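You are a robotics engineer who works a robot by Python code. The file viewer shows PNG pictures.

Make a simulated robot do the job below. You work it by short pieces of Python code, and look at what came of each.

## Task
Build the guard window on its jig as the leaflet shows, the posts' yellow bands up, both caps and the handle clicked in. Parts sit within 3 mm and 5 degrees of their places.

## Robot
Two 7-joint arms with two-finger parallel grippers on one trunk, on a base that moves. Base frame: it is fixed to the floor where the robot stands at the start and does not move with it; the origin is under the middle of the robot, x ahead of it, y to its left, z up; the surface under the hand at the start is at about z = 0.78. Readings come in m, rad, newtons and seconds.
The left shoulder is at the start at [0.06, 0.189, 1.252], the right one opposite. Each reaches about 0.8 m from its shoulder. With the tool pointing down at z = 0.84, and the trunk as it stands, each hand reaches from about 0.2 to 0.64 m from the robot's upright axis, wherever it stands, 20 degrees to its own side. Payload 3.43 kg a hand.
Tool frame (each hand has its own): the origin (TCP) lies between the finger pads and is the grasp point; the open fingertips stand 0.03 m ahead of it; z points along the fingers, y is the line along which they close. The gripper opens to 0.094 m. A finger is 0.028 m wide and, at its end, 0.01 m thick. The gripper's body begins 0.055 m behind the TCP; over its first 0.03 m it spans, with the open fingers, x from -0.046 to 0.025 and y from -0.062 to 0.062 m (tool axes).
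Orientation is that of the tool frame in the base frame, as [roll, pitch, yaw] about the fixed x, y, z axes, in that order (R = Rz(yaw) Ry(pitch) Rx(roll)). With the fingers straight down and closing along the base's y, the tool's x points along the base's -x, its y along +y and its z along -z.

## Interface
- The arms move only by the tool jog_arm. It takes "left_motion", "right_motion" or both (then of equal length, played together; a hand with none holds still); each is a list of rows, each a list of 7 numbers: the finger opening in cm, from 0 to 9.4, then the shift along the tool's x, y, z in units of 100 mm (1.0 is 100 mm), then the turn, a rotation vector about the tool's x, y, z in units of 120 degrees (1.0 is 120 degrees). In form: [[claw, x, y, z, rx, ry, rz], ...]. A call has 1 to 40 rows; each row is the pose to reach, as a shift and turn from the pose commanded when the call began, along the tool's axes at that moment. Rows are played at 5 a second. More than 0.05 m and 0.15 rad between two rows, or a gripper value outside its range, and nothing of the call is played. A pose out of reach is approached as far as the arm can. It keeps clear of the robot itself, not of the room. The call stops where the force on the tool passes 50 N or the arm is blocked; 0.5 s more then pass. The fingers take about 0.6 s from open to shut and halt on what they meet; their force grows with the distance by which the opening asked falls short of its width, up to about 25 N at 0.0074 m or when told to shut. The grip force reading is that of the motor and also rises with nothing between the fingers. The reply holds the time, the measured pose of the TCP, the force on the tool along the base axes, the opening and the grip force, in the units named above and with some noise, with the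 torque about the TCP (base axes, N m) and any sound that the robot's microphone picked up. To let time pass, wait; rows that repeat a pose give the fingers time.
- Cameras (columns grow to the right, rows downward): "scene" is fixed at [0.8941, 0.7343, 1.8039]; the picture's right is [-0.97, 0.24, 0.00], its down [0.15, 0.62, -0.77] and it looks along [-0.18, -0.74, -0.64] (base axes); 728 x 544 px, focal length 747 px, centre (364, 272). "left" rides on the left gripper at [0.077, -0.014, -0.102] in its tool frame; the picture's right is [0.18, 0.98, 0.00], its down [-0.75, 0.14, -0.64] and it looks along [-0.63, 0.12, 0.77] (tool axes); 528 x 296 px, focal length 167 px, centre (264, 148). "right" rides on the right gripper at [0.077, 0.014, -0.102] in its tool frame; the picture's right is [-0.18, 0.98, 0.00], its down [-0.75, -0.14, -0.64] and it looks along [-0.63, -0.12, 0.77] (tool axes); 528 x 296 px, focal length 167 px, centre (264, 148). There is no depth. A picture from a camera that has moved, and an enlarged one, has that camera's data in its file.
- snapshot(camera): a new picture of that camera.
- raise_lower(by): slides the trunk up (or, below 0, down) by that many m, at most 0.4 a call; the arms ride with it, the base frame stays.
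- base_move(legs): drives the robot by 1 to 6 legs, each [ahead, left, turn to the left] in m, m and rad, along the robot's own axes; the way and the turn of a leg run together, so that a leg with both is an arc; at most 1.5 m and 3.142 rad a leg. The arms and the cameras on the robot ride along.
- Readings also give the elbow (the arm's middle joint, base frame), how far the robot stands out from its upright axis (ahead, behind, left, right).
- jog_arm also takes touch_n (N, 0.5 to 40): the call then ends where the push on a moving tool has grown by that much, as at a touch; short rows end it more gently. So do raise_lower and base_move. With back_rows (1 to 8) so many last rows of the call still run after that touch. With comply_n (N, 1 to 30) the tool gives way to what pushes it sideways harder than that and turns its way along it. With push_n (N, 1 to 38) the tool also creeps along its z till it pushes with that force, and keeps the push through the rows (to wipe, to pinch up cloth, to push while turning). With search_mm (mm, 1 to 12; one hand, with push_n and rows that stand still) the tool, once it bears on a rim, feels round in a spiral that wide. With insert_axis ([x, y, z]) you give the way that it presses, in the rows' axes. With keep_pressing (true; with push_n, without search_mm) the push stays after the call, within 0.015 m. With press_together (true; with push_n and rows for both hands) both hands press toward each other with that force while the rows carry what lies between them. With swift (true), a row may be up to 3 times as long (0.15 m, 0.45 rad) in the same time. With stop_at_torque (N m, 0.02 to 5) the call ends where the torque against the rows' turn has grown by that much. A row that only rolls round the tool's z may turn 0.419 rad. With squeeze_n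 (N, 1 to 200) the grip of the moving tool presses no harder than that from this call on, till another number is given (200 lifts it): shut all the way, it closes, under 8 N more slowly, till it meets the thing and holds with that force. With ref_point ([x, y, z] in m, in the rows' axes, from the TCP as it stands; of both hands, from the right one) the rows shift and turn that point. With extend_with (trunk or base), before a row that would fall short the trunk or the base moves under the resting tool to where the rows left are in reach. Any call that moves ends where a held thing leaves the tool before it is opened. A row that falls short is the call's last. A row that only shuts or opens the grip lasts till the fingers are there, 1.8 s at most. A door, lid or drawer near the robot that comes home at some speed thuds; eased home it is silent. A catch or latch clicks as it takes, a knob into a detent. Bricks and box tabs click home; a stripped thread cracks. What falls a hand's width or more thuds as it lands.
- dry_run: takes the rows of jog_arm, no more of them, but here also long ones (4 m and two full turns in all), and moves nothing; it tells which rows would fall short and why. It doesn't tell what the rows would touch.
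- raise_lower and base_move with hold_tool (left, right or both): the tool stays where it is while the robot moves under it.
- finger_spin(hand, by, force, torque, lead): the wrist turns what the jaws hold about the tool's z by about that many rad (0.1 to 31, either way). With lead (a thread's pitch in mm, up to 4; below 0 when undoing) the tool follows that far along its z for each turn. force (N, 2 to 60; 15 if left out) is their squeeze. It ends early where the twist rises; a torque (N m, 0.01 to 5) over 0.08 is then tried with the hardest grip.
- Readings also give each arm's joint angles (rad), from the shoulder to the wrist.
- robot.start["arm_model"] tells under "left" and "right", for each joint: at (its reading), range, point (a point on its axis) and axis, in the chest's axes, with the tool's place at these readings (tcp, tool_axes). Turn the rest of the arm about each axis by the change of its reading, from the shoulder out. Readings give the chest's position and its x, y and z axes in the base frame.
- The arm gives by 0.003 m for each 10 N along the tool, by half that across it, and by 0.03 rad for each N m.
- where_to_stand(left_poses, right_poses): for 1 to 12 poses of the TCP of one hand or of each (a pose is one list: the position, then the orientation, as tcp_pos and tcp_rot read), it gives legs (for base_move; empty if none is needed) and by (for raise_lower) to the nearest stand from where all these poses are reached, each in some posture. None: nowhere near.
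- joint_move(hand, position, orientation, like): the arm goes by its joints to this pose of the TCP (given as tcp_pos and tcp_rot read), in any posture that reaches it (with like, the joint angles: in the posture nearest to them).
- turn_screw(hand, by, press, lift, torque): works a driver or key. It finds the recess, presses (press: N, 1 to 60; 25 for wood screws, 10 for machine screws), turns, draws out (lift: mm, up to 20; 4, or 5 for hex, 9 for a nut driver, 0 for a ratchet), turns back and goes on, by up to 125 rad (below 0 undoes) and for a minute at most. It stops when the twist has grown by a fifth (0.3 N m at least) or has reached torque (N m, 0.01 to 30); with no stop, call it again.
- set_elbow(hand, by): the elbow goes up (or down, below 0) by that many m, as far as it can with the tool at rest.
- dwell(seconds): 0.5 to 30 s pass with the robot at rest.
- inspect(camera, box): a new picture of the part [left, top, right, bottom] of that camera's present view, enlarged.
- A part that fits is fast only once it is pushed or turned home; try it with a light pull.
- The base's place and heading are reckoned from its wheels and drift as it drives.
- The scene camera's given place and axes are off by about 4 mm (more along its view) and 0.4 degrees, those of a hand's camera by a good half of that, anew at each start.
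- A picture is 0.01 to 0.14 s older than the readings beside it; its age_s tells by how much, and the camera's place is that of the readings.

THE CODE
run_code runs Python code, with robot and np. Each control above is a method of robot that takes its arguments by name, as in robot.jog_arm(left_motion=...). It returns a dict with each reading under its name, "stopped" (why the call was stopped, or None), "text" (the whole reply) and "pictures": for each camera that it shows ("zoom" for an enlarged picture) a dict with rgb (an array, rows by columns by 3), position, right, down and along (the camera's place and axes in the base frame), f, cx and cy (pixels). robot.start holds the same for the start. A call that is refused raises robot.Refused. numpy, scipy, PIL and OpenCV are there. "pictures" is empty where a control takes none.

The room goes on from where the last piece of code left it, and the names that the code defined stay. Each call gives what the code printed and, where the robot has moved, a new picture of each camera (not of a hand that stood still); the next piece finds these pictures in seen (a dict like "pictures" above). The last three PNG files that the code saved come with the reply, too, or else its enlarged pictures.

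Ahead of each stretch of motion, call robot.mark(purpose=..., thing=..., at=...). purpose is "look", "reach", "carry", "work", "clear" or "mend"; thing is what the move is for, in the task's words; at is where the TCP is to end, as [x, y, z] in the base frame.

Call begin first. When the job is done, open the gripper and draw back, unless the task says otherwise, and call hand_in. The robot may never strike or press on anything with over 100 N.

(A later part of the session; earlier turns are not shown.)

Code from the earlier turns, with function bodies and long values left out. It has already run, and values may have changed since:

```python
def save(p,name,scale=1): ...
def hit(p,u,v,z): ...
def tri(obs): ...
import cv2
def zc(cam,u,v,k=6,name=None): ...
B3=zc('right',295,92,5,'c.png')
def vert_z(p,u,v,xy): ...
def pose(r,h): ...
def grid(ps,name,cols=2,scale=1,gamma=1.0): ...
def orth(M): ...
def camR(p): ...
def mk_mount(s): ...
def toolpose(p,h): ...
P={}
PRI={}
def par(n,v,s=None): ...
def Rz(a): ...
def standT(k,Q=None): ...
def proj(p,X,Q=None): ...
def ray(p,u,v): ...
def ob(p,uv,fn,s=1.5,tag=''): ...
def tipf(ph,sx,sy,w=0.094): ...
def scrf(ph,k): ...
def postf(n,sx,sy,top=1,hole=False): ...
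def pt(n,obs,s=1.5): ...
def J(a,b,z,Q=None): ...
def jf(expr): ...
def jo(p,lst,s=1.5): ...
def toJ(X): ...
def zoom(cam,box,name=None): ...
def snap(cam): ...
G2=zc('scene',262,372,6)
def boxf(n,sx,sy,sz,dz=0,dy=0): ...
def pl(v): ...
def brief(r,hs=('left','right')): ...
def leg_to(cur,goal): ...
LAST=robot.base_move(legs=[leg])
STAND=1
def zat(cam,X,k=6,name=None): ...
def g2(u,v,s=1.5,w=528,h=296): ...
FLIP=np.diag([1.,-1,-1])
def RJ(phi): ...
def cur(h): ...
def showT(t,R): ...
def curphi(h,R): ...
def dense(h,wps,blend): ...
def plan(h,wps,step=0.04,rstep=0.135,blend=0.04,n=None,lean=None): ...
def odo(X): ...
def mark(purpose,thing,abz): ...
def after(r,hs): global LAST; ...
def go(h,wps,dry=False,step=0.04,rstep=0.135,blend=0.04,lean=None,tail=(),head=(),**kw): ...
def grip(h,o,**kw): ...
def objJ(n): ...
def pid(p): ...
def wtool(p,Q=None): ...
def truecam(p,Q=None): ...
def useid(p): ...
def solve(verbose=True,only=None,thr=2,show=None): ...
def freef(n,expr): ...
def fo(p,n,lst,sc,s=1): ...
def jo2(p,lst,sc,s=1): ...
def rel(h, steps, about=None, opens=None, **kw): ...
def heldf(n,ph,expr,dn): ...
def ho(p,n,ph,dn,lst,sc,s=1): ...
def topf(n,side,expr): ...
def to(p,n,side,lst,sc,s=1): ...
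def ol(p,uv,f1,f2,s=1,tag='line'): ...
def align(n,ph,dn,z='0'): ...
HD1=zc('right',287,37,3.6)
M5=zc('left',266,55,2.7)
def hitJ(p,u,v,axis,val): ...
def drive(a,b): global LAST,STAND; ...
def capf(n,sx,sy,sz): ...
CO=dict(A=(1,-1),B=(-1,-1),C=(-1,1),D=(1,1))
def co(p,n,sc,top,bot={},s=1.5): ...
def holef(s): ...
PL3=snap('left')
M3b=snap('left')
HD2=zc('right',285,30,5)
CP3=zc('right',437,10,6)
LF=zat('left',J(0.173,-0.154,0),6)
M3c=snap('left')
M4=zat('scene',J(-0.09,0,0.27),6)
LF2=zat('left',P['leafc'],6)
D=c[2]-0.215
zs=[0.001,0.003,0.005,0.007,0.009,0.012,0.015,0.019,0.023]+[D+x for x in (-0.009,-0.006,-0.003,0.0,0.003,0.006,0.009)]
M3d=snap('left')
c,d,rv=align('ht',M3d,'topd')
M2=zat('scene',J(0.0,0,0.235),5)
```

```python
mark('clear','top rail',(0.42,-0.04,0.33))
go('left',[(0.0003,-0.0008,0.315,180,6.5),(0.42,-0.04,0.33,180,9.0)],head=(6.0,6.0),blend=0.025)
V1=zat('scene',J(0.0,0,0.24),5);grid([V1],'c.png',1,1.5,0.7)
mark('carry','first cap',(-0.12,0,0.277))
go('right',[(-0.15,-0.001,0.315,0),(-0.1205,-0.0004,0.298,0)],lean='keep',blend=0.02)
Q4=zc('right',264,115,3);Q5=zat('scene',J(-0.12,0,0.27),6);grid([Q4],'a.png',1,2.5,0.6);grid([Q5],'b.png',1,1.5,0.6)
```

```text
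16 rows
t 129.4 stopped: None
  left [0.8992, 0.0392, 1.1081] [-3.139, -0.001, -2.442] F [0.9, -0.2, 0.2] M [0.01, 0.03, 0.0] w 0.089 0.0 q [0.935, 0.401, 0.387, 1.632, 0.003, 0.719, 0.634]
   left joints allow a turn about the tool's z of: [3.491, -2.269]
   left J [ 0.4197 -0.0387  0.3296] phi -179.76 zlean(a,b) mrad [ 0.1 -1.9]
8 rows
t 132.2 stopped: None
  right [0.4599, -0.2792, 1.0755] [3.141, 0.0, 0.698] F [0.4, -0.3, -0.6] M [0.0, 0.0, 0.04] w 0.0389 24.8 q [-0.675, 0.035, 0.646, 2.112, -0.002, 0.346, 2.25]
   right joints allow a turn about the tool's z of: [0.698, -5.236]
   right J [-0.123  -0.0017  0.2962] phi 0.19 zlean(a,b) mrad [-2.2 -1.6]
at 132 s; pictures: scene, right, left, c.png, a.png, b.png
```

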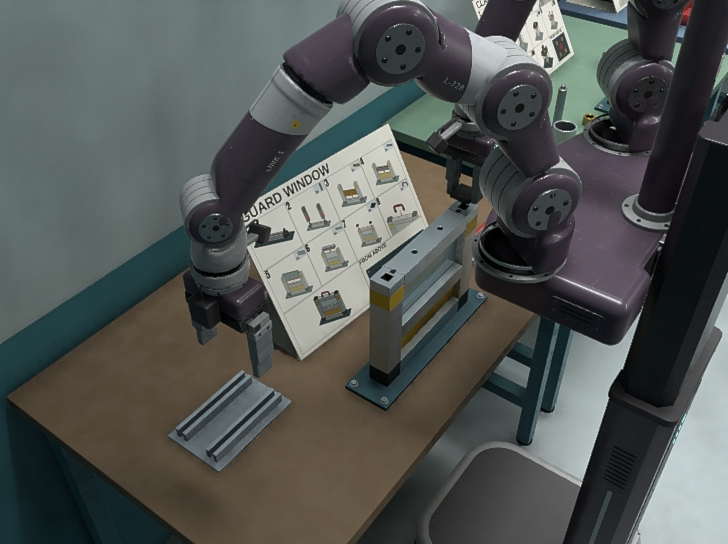

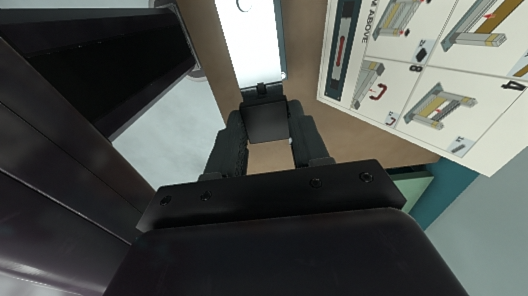

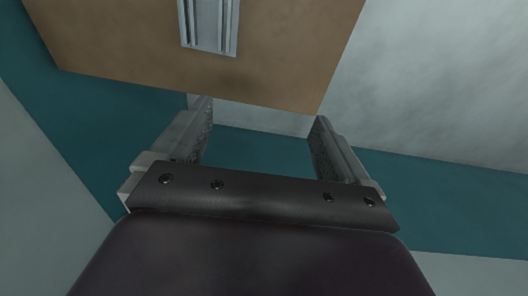

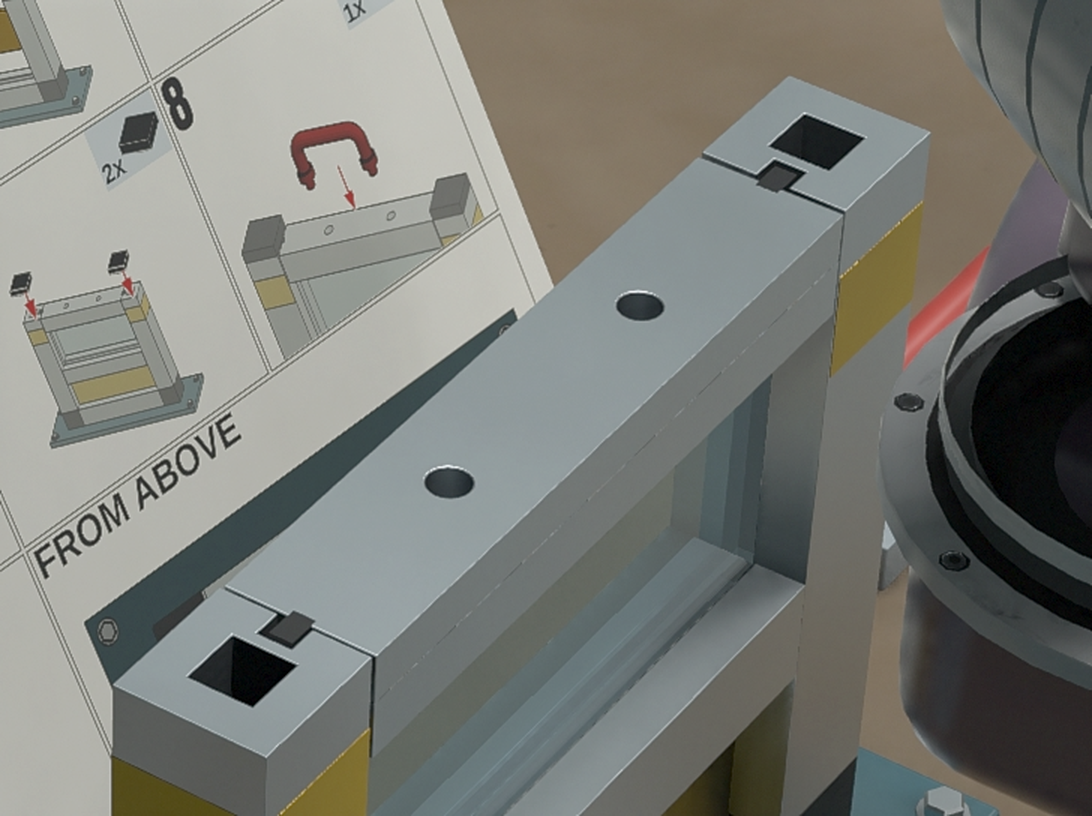

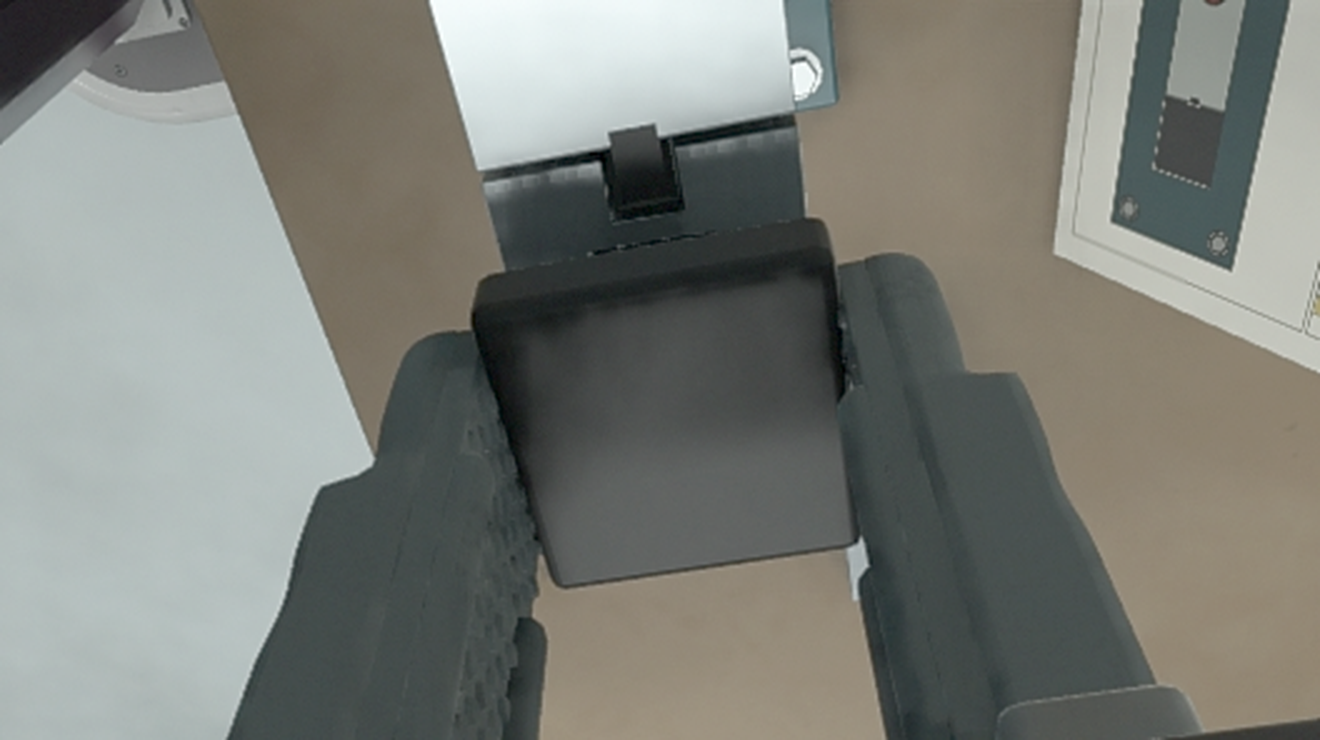

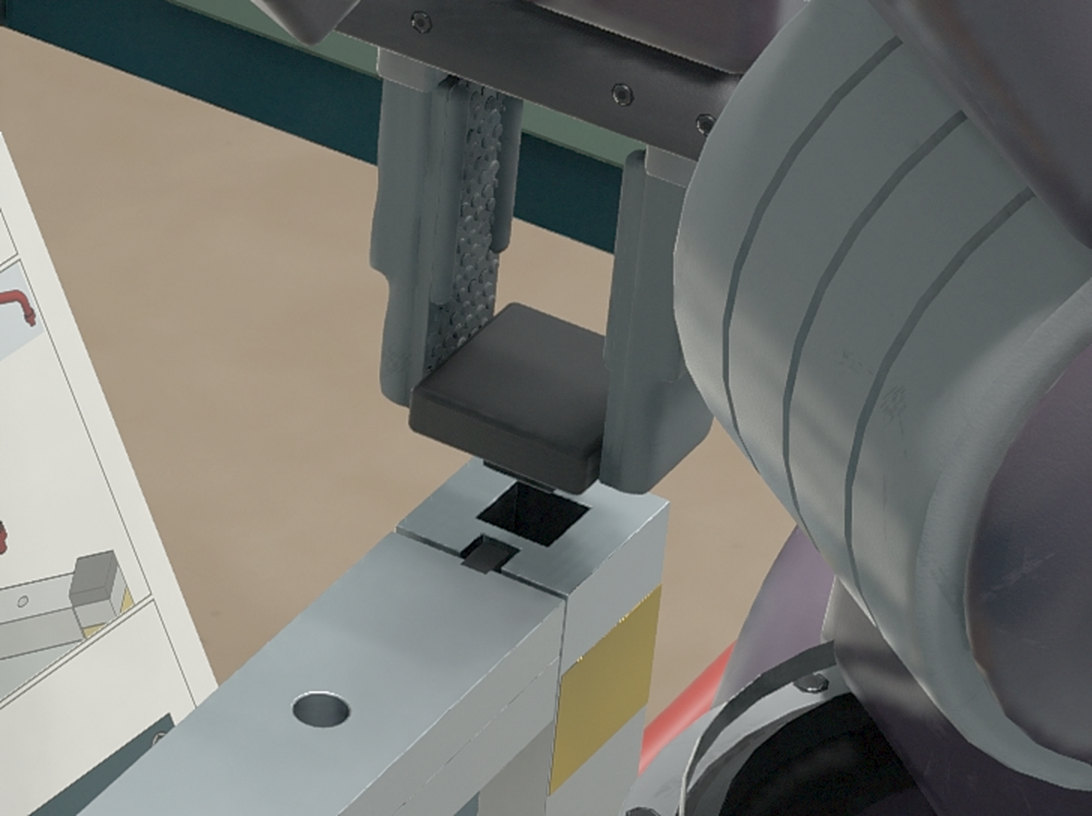

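```python
par('rp',[0,0,0,0.2443],[.002,.002,.02,.002])
def railf(x,y):
    def f(Q):
        a=Q['rp'];d=Q['topd'];v=Rz(a[2])@[x*d[0] if abs(x)==1 else x,y*d[1],0];return J(a[0]+v[0],a[1]+v[1],a[3],Q)
    return f
def sc15(u,v): return (u/1.5,v/1.5)
for uv,e in [((449.5,482),(0.04,0)),((640,305.5),(-0.04,0)),((376,658),(1,1)),((226,585),(1,-1)),((841,213),(-1,1)),((701,157),(-1,-1))]: ob(V1,sc15(*uv),railf(*e),1,'rp')
to(V1,'tL6',1,[((112,685),'w,-w'),((267,757),'w,w'),((372,659),'-w,w'),((188,676),'h,-h'),((253,707),'h,h'),((299,666),'-h,h'),((234,635),'-h,-h')],1.5)
to(V1,'tR6',-1,[((703,153),'w,-w'),((845,211),'w,w'),((931,133),'-w,w'),((790,75),'-w,-w'),((769,145),'h,-h'),((829,170),'h,h'),((866,138),'-h,h'),((805,113),'-h,-h')],1.5)
to(Q4,'tR6',-1,[((483,182),'w,w'),((796,124),'w,-w')],2.5,0.8)
ob(Q4,g2(477,171,2.5),railf(-1,1),0.8,'rp');ob(Q4,g2(793,112,2.5),railf(-1,-1),0.8,'rp')
def hcap(n,ph,sx,sy,sz):
    def f(Q):
        t,R=wtool(ph,Q);a=Q[n];d=Q['capd'];return t+R@FLIP@(a[:3]+cv2.Rodrigues(a[3:].copy())[0]@np.array([sx*d[0],sy*d[0],-(1-sz)*d[2]]))
    return f
def hco(p,n,ph,sc,top,bot={},s=1):
    cv=(lambda uv:g2(*uv,sc)) if p['cam']!='scene' else (lambda uv:(uv[0]/sc,uv[1]/sc))
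    for k,uv in top.items(): ob(p,cv(uv),hcap(n,ph,*CO[k],1),s,n+k)
    for k,uv in bot.items(): ob(p,cv(uv),hcap(n,ph,*CO[k],0),s,n+k+'b')
par('hc2',[0,0,-0.0222,0,0,0],[.001,.0005,.001,.005,.02,.005])
hco(Q4,'hc2',Q4,2.5,dict(D=(472,316),A=(833,252),B=(857,543),C=(558,587)),dict(D=(483,279),A=(822,219)))
hco(Q5,'hc2',Q4,1.5,dict(A=(412,391),D=(587,457),B=(512,302)),dict(A=(410,426),D=(582,496)),1.5)
for uv,k_ in [((421,21),1),((622,94),-1),((706,125),-2)]: ob(Q5,sc15(*uv),scrf(Q4,k_),1.2,'scrQ')
solve(thr=1.8,show=['hc2','rp','tL6','tR6','st3',pid(Q4)])
def capalign(n,ph,tn,side):
    c=toJ(hcap(n,ph,0,0,1-0.0198/P['capd'][2])(P));g=toJ(topf(tn,side,'0,0')(P));up=toJ(hcap(n,ph,0,0,1)(P))-c;up/=np.linalg.norm(up)
    v=toJ(hcap(n,ph,1,0,1)(P))-toJ(hcap(n,ph,-1,0,1)(P));rv=np.array([up[1],-up[0],P[tn][2]-v[1]/v[0]]);print('stub',c,'bore',g,'shift',g-c,'turn',rv);return c,g-c,rv
c,d,rv=capalign('hc2',Q4,'tR6',-1)
assert np.abs(d[:2]).max()<0.005
r=rel('right',[(d[0]*0.6,d[1]*0.6,-0.002,*(rv*0.6)),(d[0]*0.8,d[1]*0.8,d[2]+0.005,*(rv*0.8)),(d[0]*0.8,d[1]*0.8,d[2]+0.003,*(rv*0.8))],about=c)
Q4b=zc('right',264,115,3);Q5=zat('scene',J(-0.12,0,0.27),6);grid([Q4b],'a.png',1,2.5,0.6);grid([Q5],'b.png',1,1.5,0.6)
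capalign('hc2',Q4b,'tR6',-1)
```

```text
st3 [-0.003  -0.002  -0.0028] +- [0.0007 0.0007 0.0015]
rp [-0.0004 -0.0003  0.0011  0.244 ] +- [0.0004 0.0003 0.0018 0.0005]
tL6 [-0.0004 -0.0002 -0.0017] +- [0.0002 0.0002 0.0074]
tR6 [-0.0001 -0.0004 -0.0113] +- [0.0003 0.0002 0.0054]
hc2 [-0.0002 -0.0001 -0.0222 -0.0012 -0.0085 -0.0014] +- [0.0003 0.0001 0.0005 0.0045 0.0093 0.0034]
e64 [ 0.0001  0.0001  0.0005  0.0001  0.0007 -0.0001] +- [0.0004 0.0004 0.0003 0.0014 0.0013 0.0014]
[('L+w,-w,ht', [-0.1, -2.5]), ('-L-w,w,ht', [0.3, -2.6]), ('hm-l,w,0', [-0.2, 3.0]), ('line', [-1.1, -0.1]), ('rp', [1.9, 0.9])]
stub [-0.1227 -0.0016  0.2547] bore [-0.1201 -0.0004  0.2444] shift [ 0.0026  0.0013 -0.0103] turn [ 0.0023  0.0058 -0.0131]
t 133.2 stopped: None
  right [0.4619, -0.275, 1.069] [-3.141, 0.004, 0.688] F [-0.1, 0.3, 0.2] M [-0.02, 0.03, -0.03] w 0.0389 24.8 q [-0.691, 0.056, 0.66, 2.101, -0.007, 0.326, 2.278]
   right joints allow a turn about the tool's z of: [0.698, -5.236]
   right J [-0.1191  0.001   0.2888] phi -0.48 zlean(a,b) mrad [-4.3  0.3]
stub [-0.1193  0.0009  0.2468] bore [-0.1201 -0.0004  0.2444] shift [-0.0008 -0.0013 -0.0024] turn [ 0.001   0.0041 -0.0015]
at 133 s; pictures: scene, right, a.png, b.png
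```

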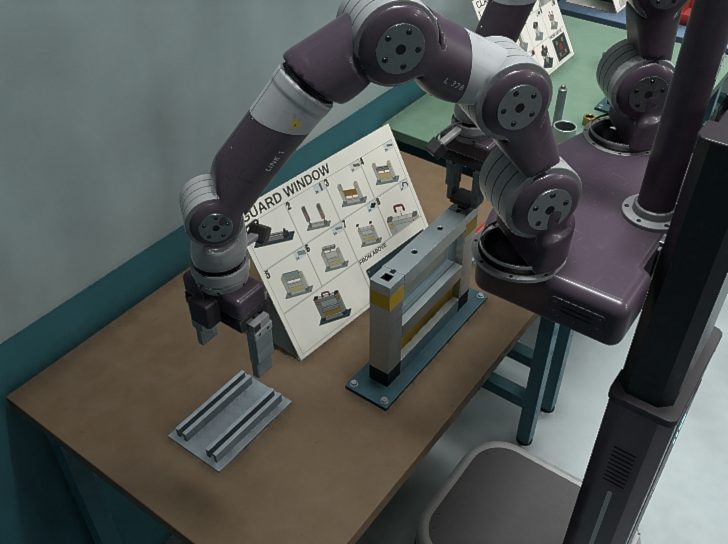

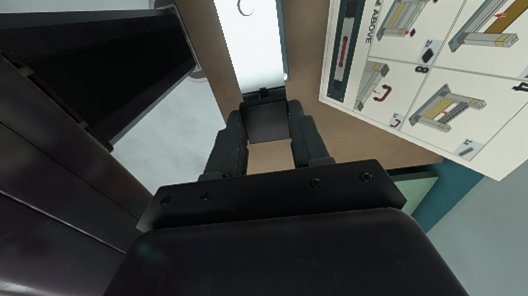

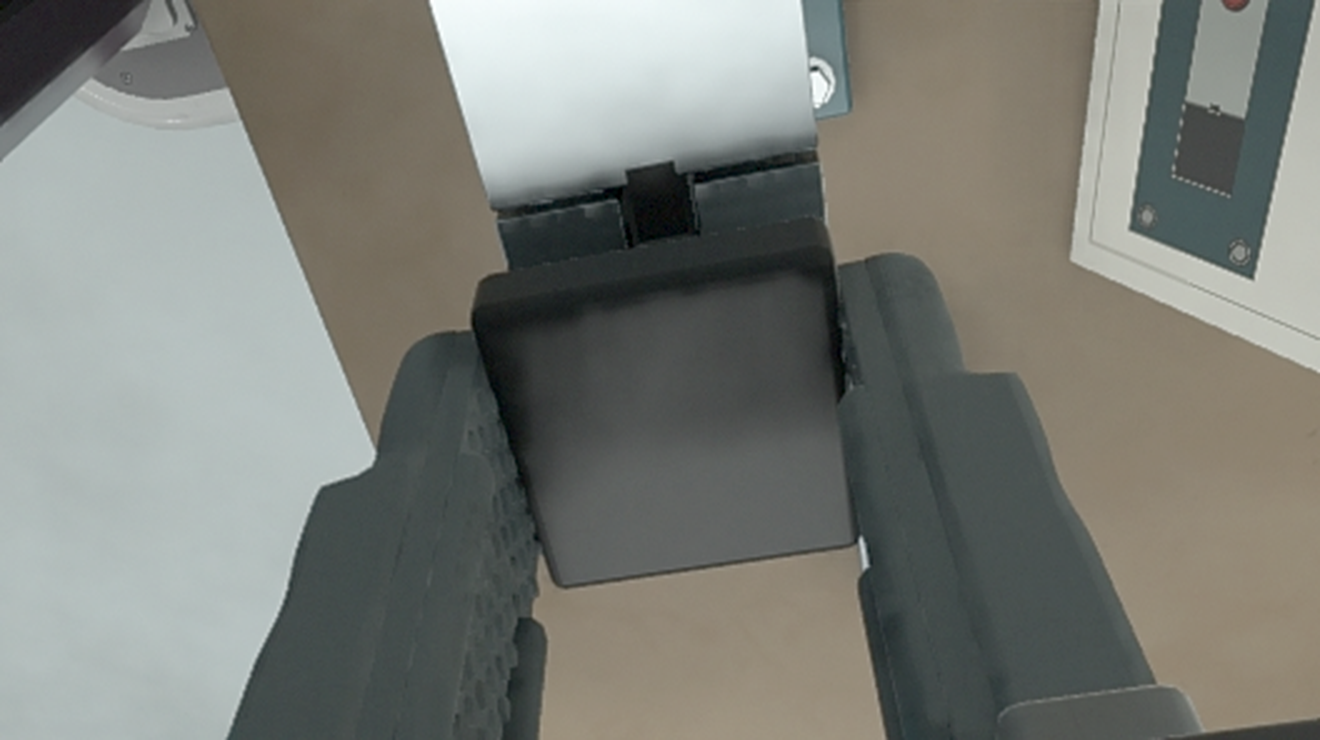

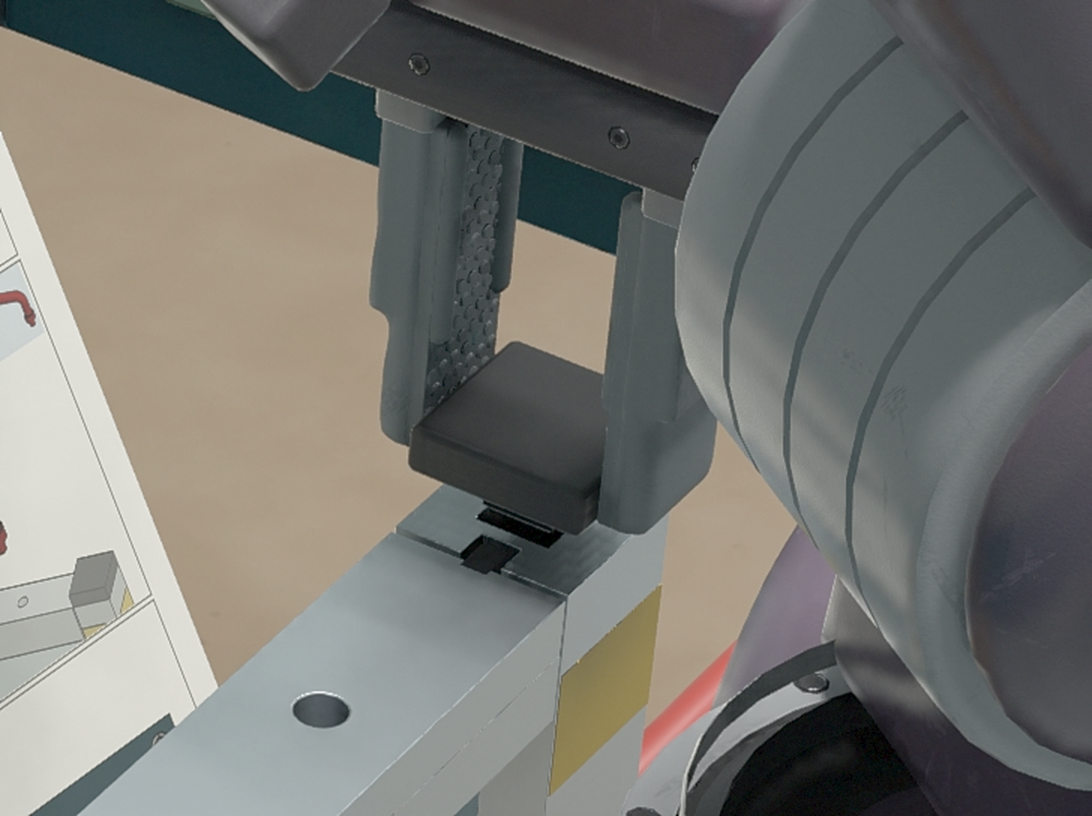

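```python
to(Q4b,'tR6',-1,[((497,220),'w,w'),((820,163),'w,-w')],2.5,0.8)
ob(Q4b,g2(491,209,2.5),railf(-1,1),0.8,'rp');ob(Q4b,g2(818,149,2.5),railf(-1,-1),0.8,'rp')
for uv,k_ in [((419,63.5),1),((619,137.5),-1)]: ob(Q5,sc15(*uv),scrf(Q4b,k_),1.2,'scrQ')
solve(False);c,d,rv=capalign('hc2',Q4b,'tR6',-1)
assert np.abs(d[:2]).max()<0.002
mark('work','first cap',(-0.12,0,0.2765))
r=rel('right',[(d[0]*0.7,d[1]*0.7,-z) for z in np.arange(0.001,0.0235,0.0015)],touch_n=26)
Q4c=zc('right',264,115,3);Q5=zat('scene',J(-0.12,0,0.27),6);grid([Q4c],'a.png',1,2.5,0.6);grid([Q5],'b.png',1,1.5,0.6)
capalign('hc2',Q4c,'tR6',-1)
```

```text
stub [-0.1203  0.0005  0.2474] bore [-0.1201 -0.0004  0.2444] shift [ 0.0003 -0.0009 -0.0031] turn [ 0.0005  0.0038 -0.0041]
t 137.0 stopped: stopped in row 15 (right hand): the force on the tool changed by as much as was asked; the commanded pose now lies on the row's line, as far along as the tool got
  right [0.4619, -0.2763, 1.056] [-3.14, 0.009, 0.688] F [-0.1, -1.1, 2.2] M [-0.09, 0.1, 0.03] w 0.0389 25.4 q [-0.693, 0.094, 0.681, 2.079, -0.023, 0.293, 2.297]
   right joints allow a turn about the tool's z of: [0.698, -5.236] | heard: snap | stopped in row 15 (right hand): the force on the tool changed by as much as was asked; the commanded pose now lies on the row's line, as far along as the tool got
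   right J [-0.1185  0.0004  0.276 ] phi -0.40 zlean(a,b) mrad [-9.7  1.9]
stub [-0.1189  0.0004  0.234 ] bore [-0.1201 -0.0004  0.2444] shift [-0.0012 -0.0008  0.0104] turn [-0.0006 -0.0013 -0.0049]
at 137 s; pictures: scene, right, a.png, b.png
```

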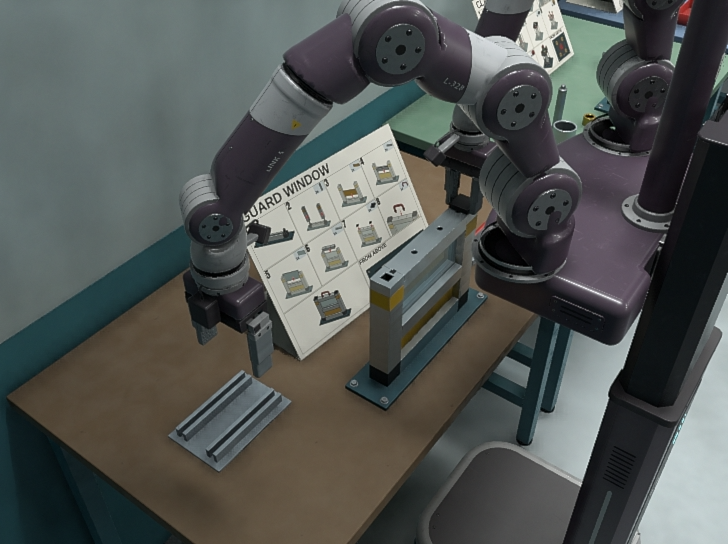

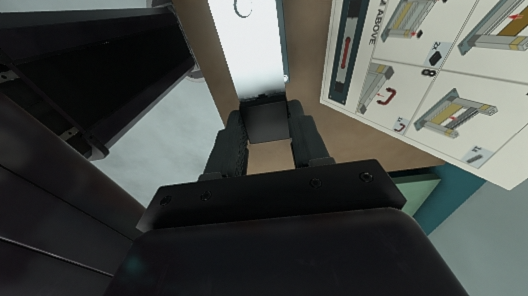

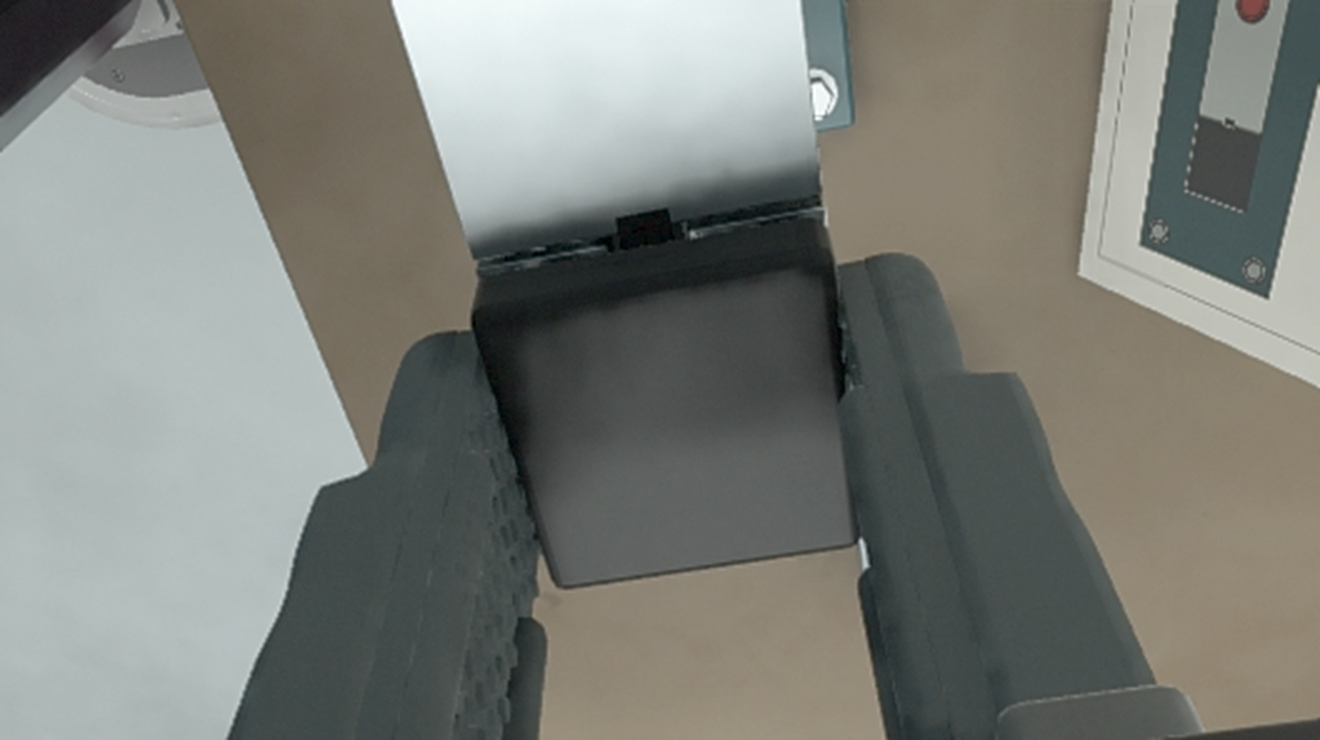

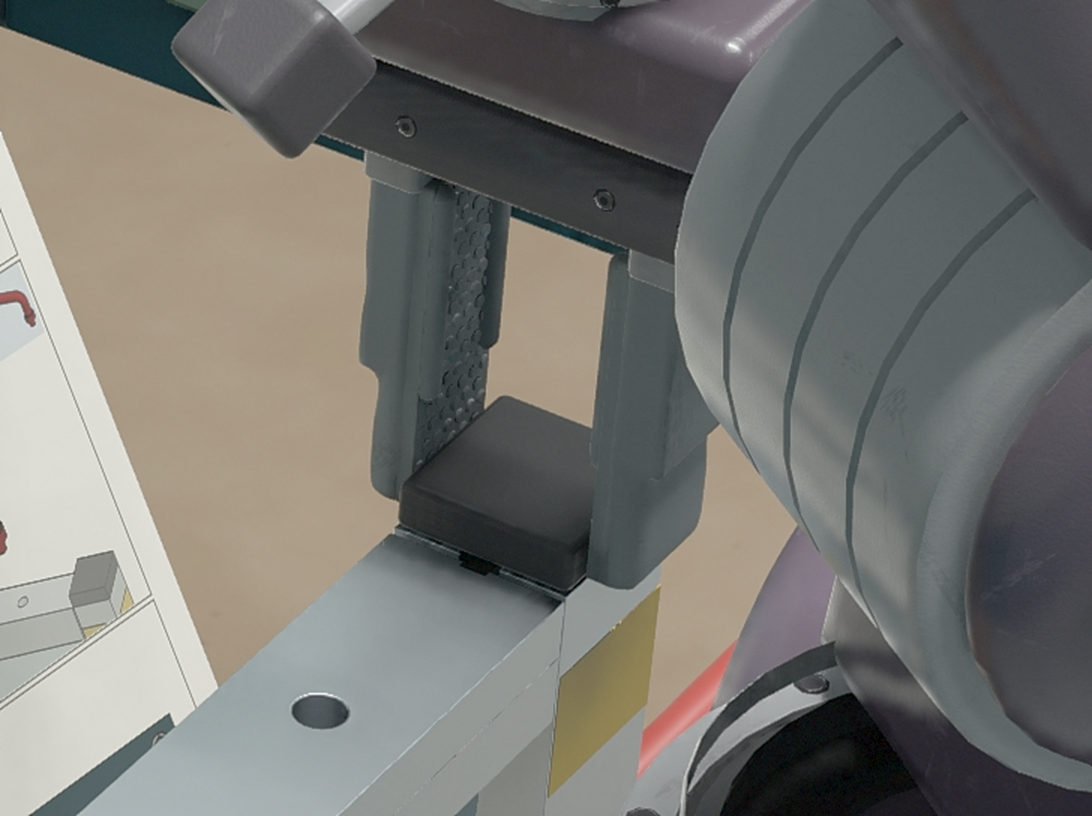

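```python
r=rel('right',[(0,0,0.001),(0,0,0.002),(0,0,0.002),(0,0,0.002)])
Q5=zat('scene',J(-0.12,0,0.16),5);grid([Q5],'b.png',1,1.5,0.6)
```

```text
t 137.8 stopped: None
  right [0.4619, -0.2742, 1.0563] [3.141, 0.008, 0.688] F [-0.7, -0.6, -3.3] M [-0.03, -0.01, -0.01] w 0.0389 24.4 q [-0.693, 0.089, 0.682, 2.084, -0.021, 0.29, 2.295]
   right joints allow a turn about the tool's z of: [0.698, -5.236]
   right J [-0.1189  0.0009  0.2775] phi -0.45 zlean(a,b) mrad [-9.3 -1.3]
at 138 s; pictures: scene, b.png
```

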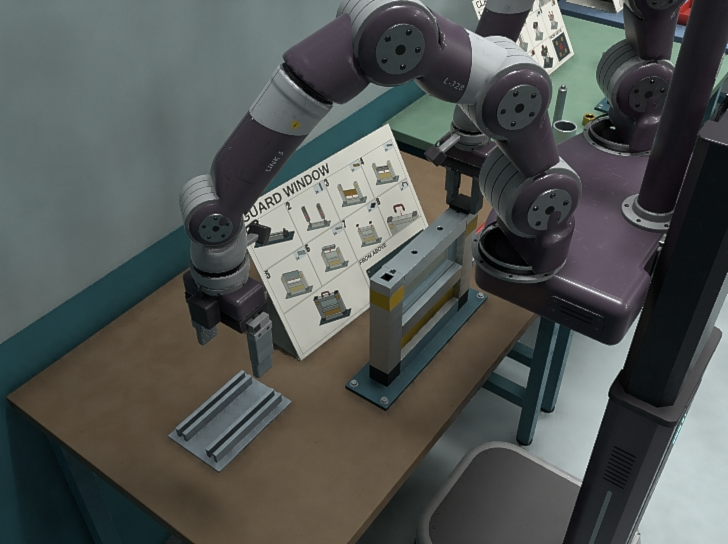

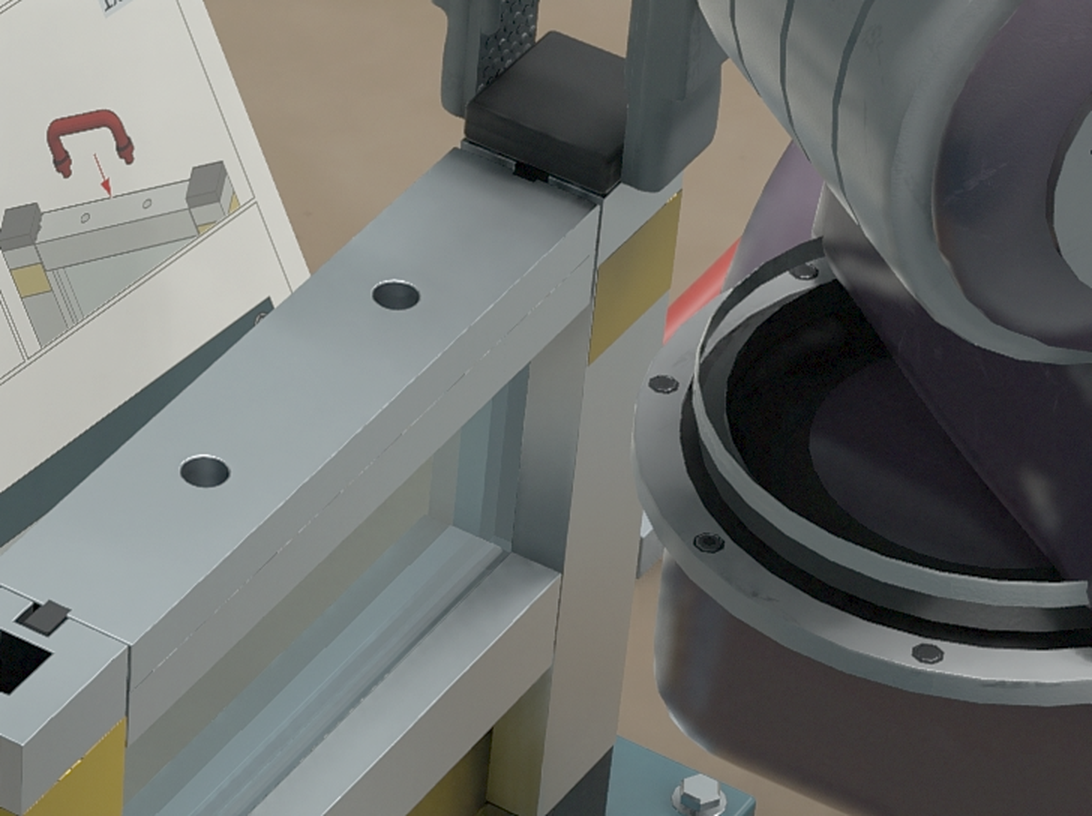

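```python
L1=zc('right',484,180,6);L2=zc('scene',388,135,6);grid([L1,L2],'a.png',2,1,0.8)
print(toJ(np.array(LAST['chest position'])),P['cap1'])
```

```text
[-0.0905  0.2607  0.4844] [-0.3316 -0.3305 -0.0967]
at 138 s; pictures: a.png
```

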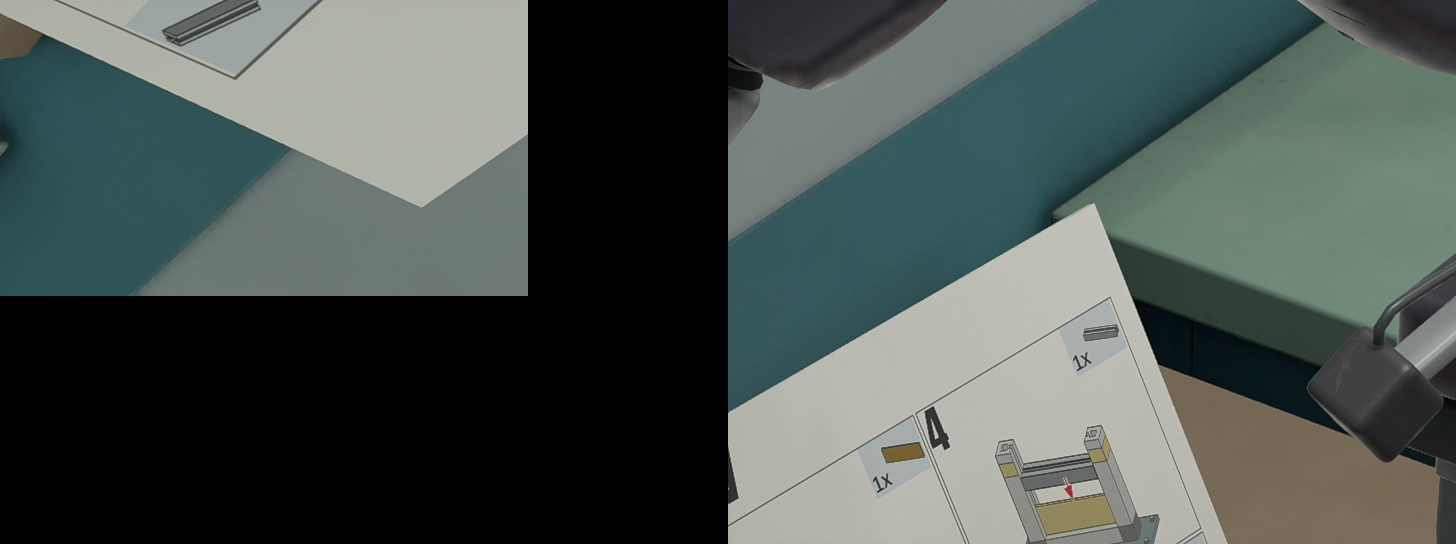

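```python
X,e=tri([(L1,422,207),(L2,1094-728,205)]);LC=toJ(X);print(LC,e)
ca,cb,cp=P['cap1'][0],P['cap1'][1],180+np.degrees(P['cap1'][2])
Rs,ts=standT(STAND);ax=np.array(LAST['chest axes']);sh=toJ(Rs@(np.array(LAST['chest position'])+ax.T@[0.0588,-0.1876,0])+ts);print('shoulder',sh,np.hypot(ca-sh[0],cb-sh[1]))
u=np.array([ca-sh[0],cb-sh[1]]);u/=np.linalg.norm(u);v=LC[:2]-sh[:2];print('corner to arm plane',u[0]*v[1]-u[1]*v[0])
W=[(-0.119,0.0005,0.325,0,6.2),(-0.35,-0.10,0.30,95),(ca-0.012,cb+0.03,0.16,cp),(ca,cb,0.085,cp,6.0)]
go('right',W+[(ca,cb,0.042)],dry=True)
```

```text
[-0.2533 -0.2577  0.2666] [array([-0.2, -3.2]), array([ 1. , -1.5])]
shoulder [-0.282   0.2016  0.4846] 0.5343923693292999
corner to arm plane 0.07115684097197325
28 every row is in reach
at 138 s; pictures: scene
```

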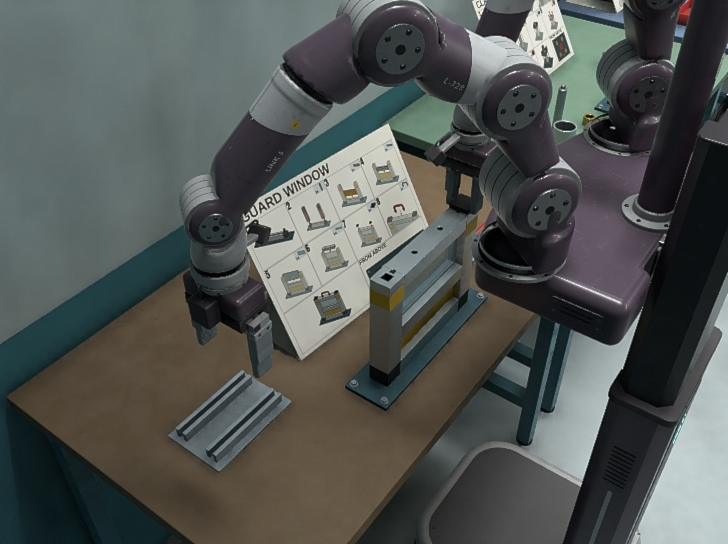

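```python
mark('reach','second cap',(ca,cb,0.042))
go('right',W,head=(5.8,5.8),blend=[0.018,0.08,0.035])
Q1=zat('right',J(ca,cb,0.02),3);grid([Q1],'a.png',1,2.5,0.6)
V2=zat('scene',J(-0.06,0,0.17),4);grid([V2],'b.png',1,1.5,0.7)
```

```text
29 rows
t 144.3 stopped: None
  right [0.5086, -0.666, 0.8649] [3.14, -0.004, -2.541] F [0.5, 0.2, 0.0] M [0.01, 0.0, -0.04] w 0.0591 0.1 q [0.093, 1.461, 0.187, 0.698, -0.003, 0.798, -1.562]
   right joints allow a turn about the tool's z of: [4.538, -1.396]
   right J [-0.3315 -0.3289  0.0856] phi 174.59 zlean(a,b) mrad [-2.3  2.6]
at 144 s; pictures: scene, right, a.png, b.png
```

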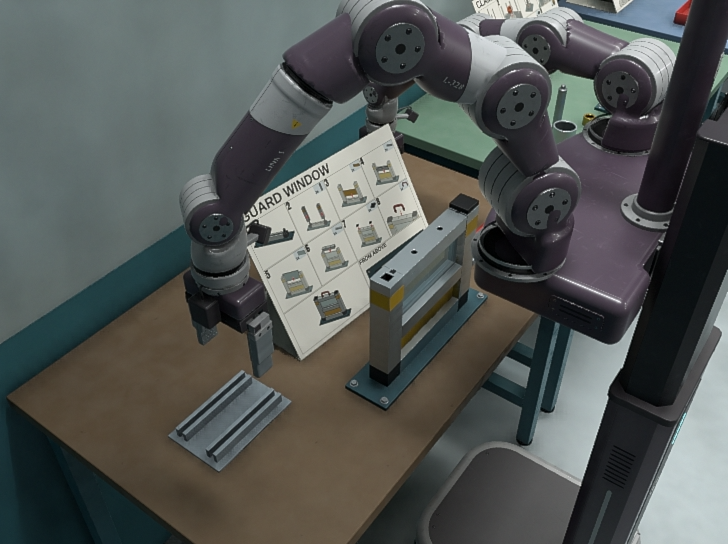

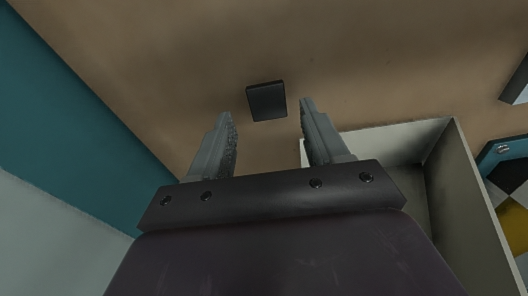

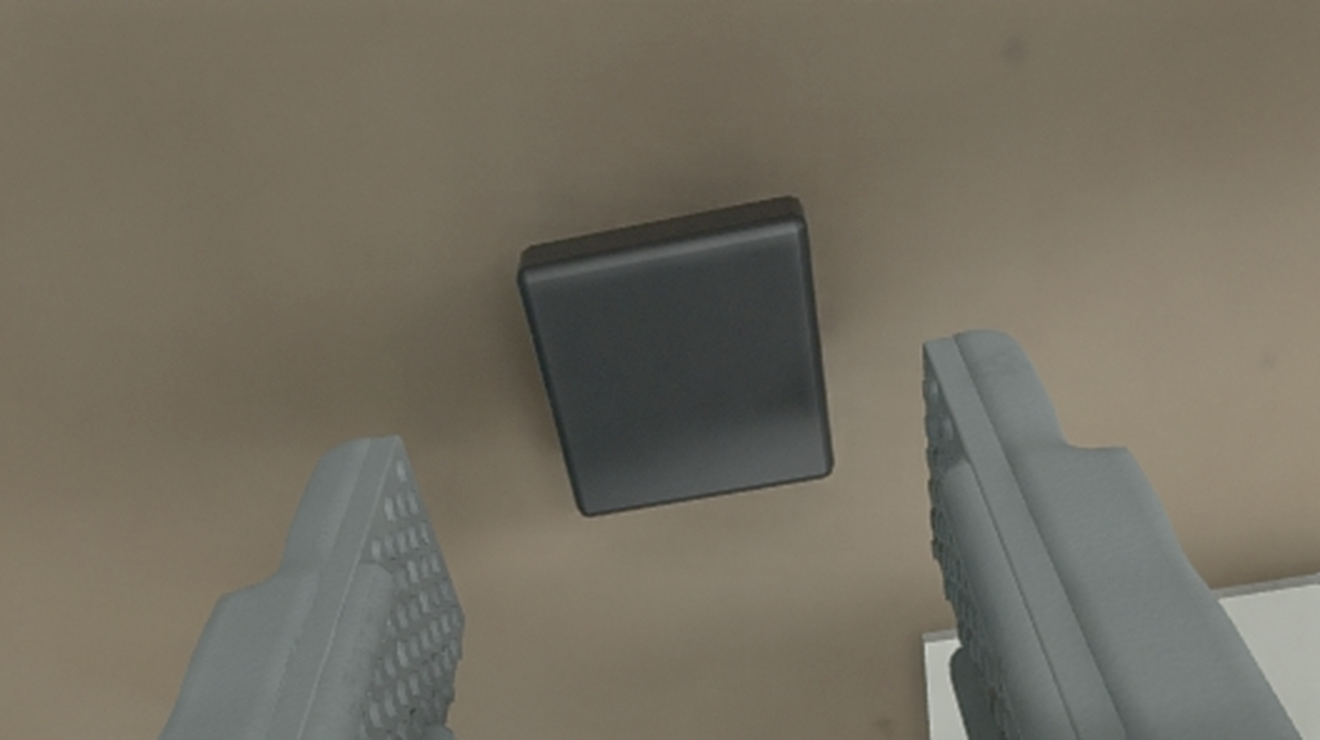

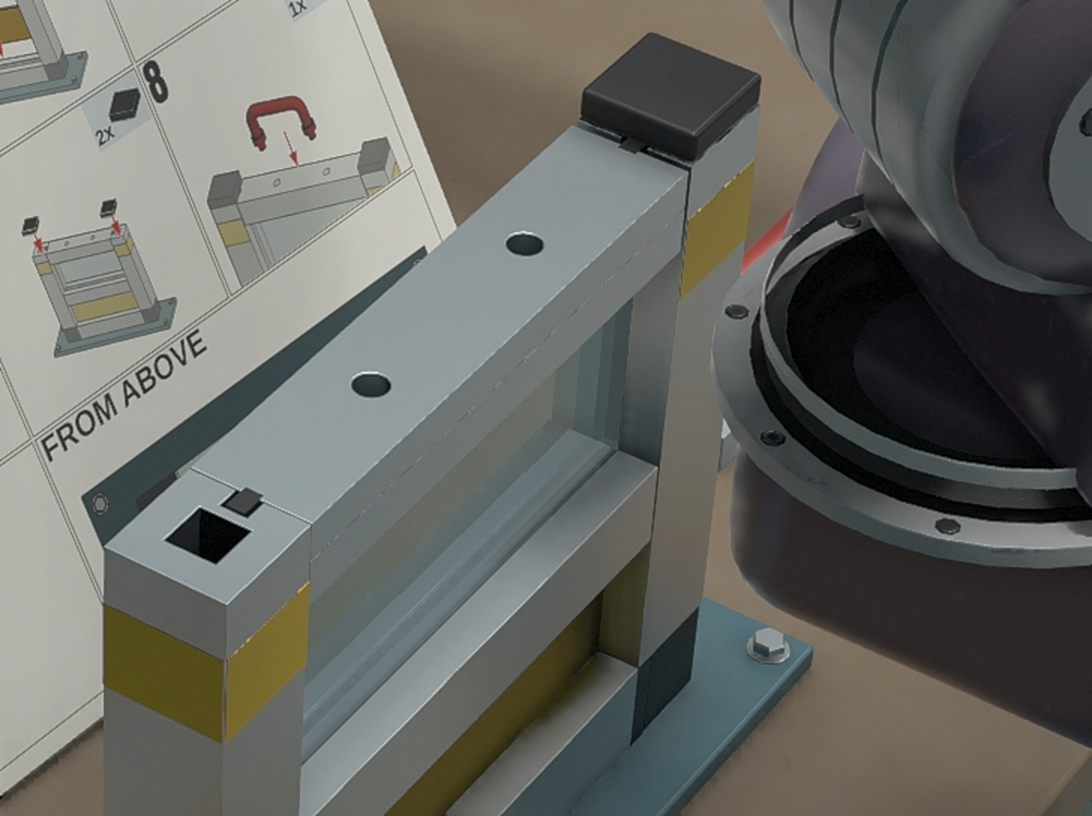

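```python
co(Q1,'cap1',2.5,dict(C=(804,216),D=(831,473),A=(581,515),B=(518,272)),dict(C=(797,197),B=(524,249)),1)
solve(thr=1.8,show=['cap1','capd','st3',pid(Q1)])
ca,cb,cp=P['cap1'][0],P['cap1'][1],180+np.degrees(P['cap1'][2])
go('right',[(ca,cb,P['capd'][1]+0.0222,cp,5.2)],step=0.018)
Q2=zat('right',J(ca,cb,0.02),3.5);grid([Q2],'a.png',1,2.5,0.6)
t,R=cur('right');off=R.T@(capf('cap1',0,0,1)(P)-t);print(off)
```

```text
capd [0.0193 0.0205 0.0087] +- [0.0001 0.0006 0.0002]
cap1 [-0.3312 -0.3292 -0.0959] +- [0.0004 0.0006 0.0042]
st3 [-0.0034 -0.0029 -0.0022] +- [0.0006 0.0006 0.0014]
e68 [ 0.     -0.0016 -0.0001 -0.0004  0.      0.    ] +- [0.0005 0.0006 0.0005 0.0015 0.0015 0.0015]
[('L+w,-w,ht', [-0.1, -2.5]), ('-L-w,w,ht', [0.3, -2.6]), ('hm-l,w,0', [-0.2, 3.0]), ('line', [-1.1, -0.1]), ('rp', [1.9, 1.0])]
4 rows
t 145.5 stopped: None
  right [0.51, -0.6651, 0.8197] [-3.141, 0.001, -2.543] F [0.4, -0.2, -0.7] M [-0.01, -0.02, -0.04] w 0.0528 0.1 q [0.091, 1.665, 0.103, 0.545, 0.003, 0.827, -1.566]
   right joints allow a turn about the tool's z of: [4.538, -1.396]
   right J [-0.3293 -0.3275  0.0406] phi 174.66 zlean(a,b) mrad [3.4 0.2]
[ 0.0018 -0.0019  0.0201]
at 146 s; pictures: scene, right, a.png
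```

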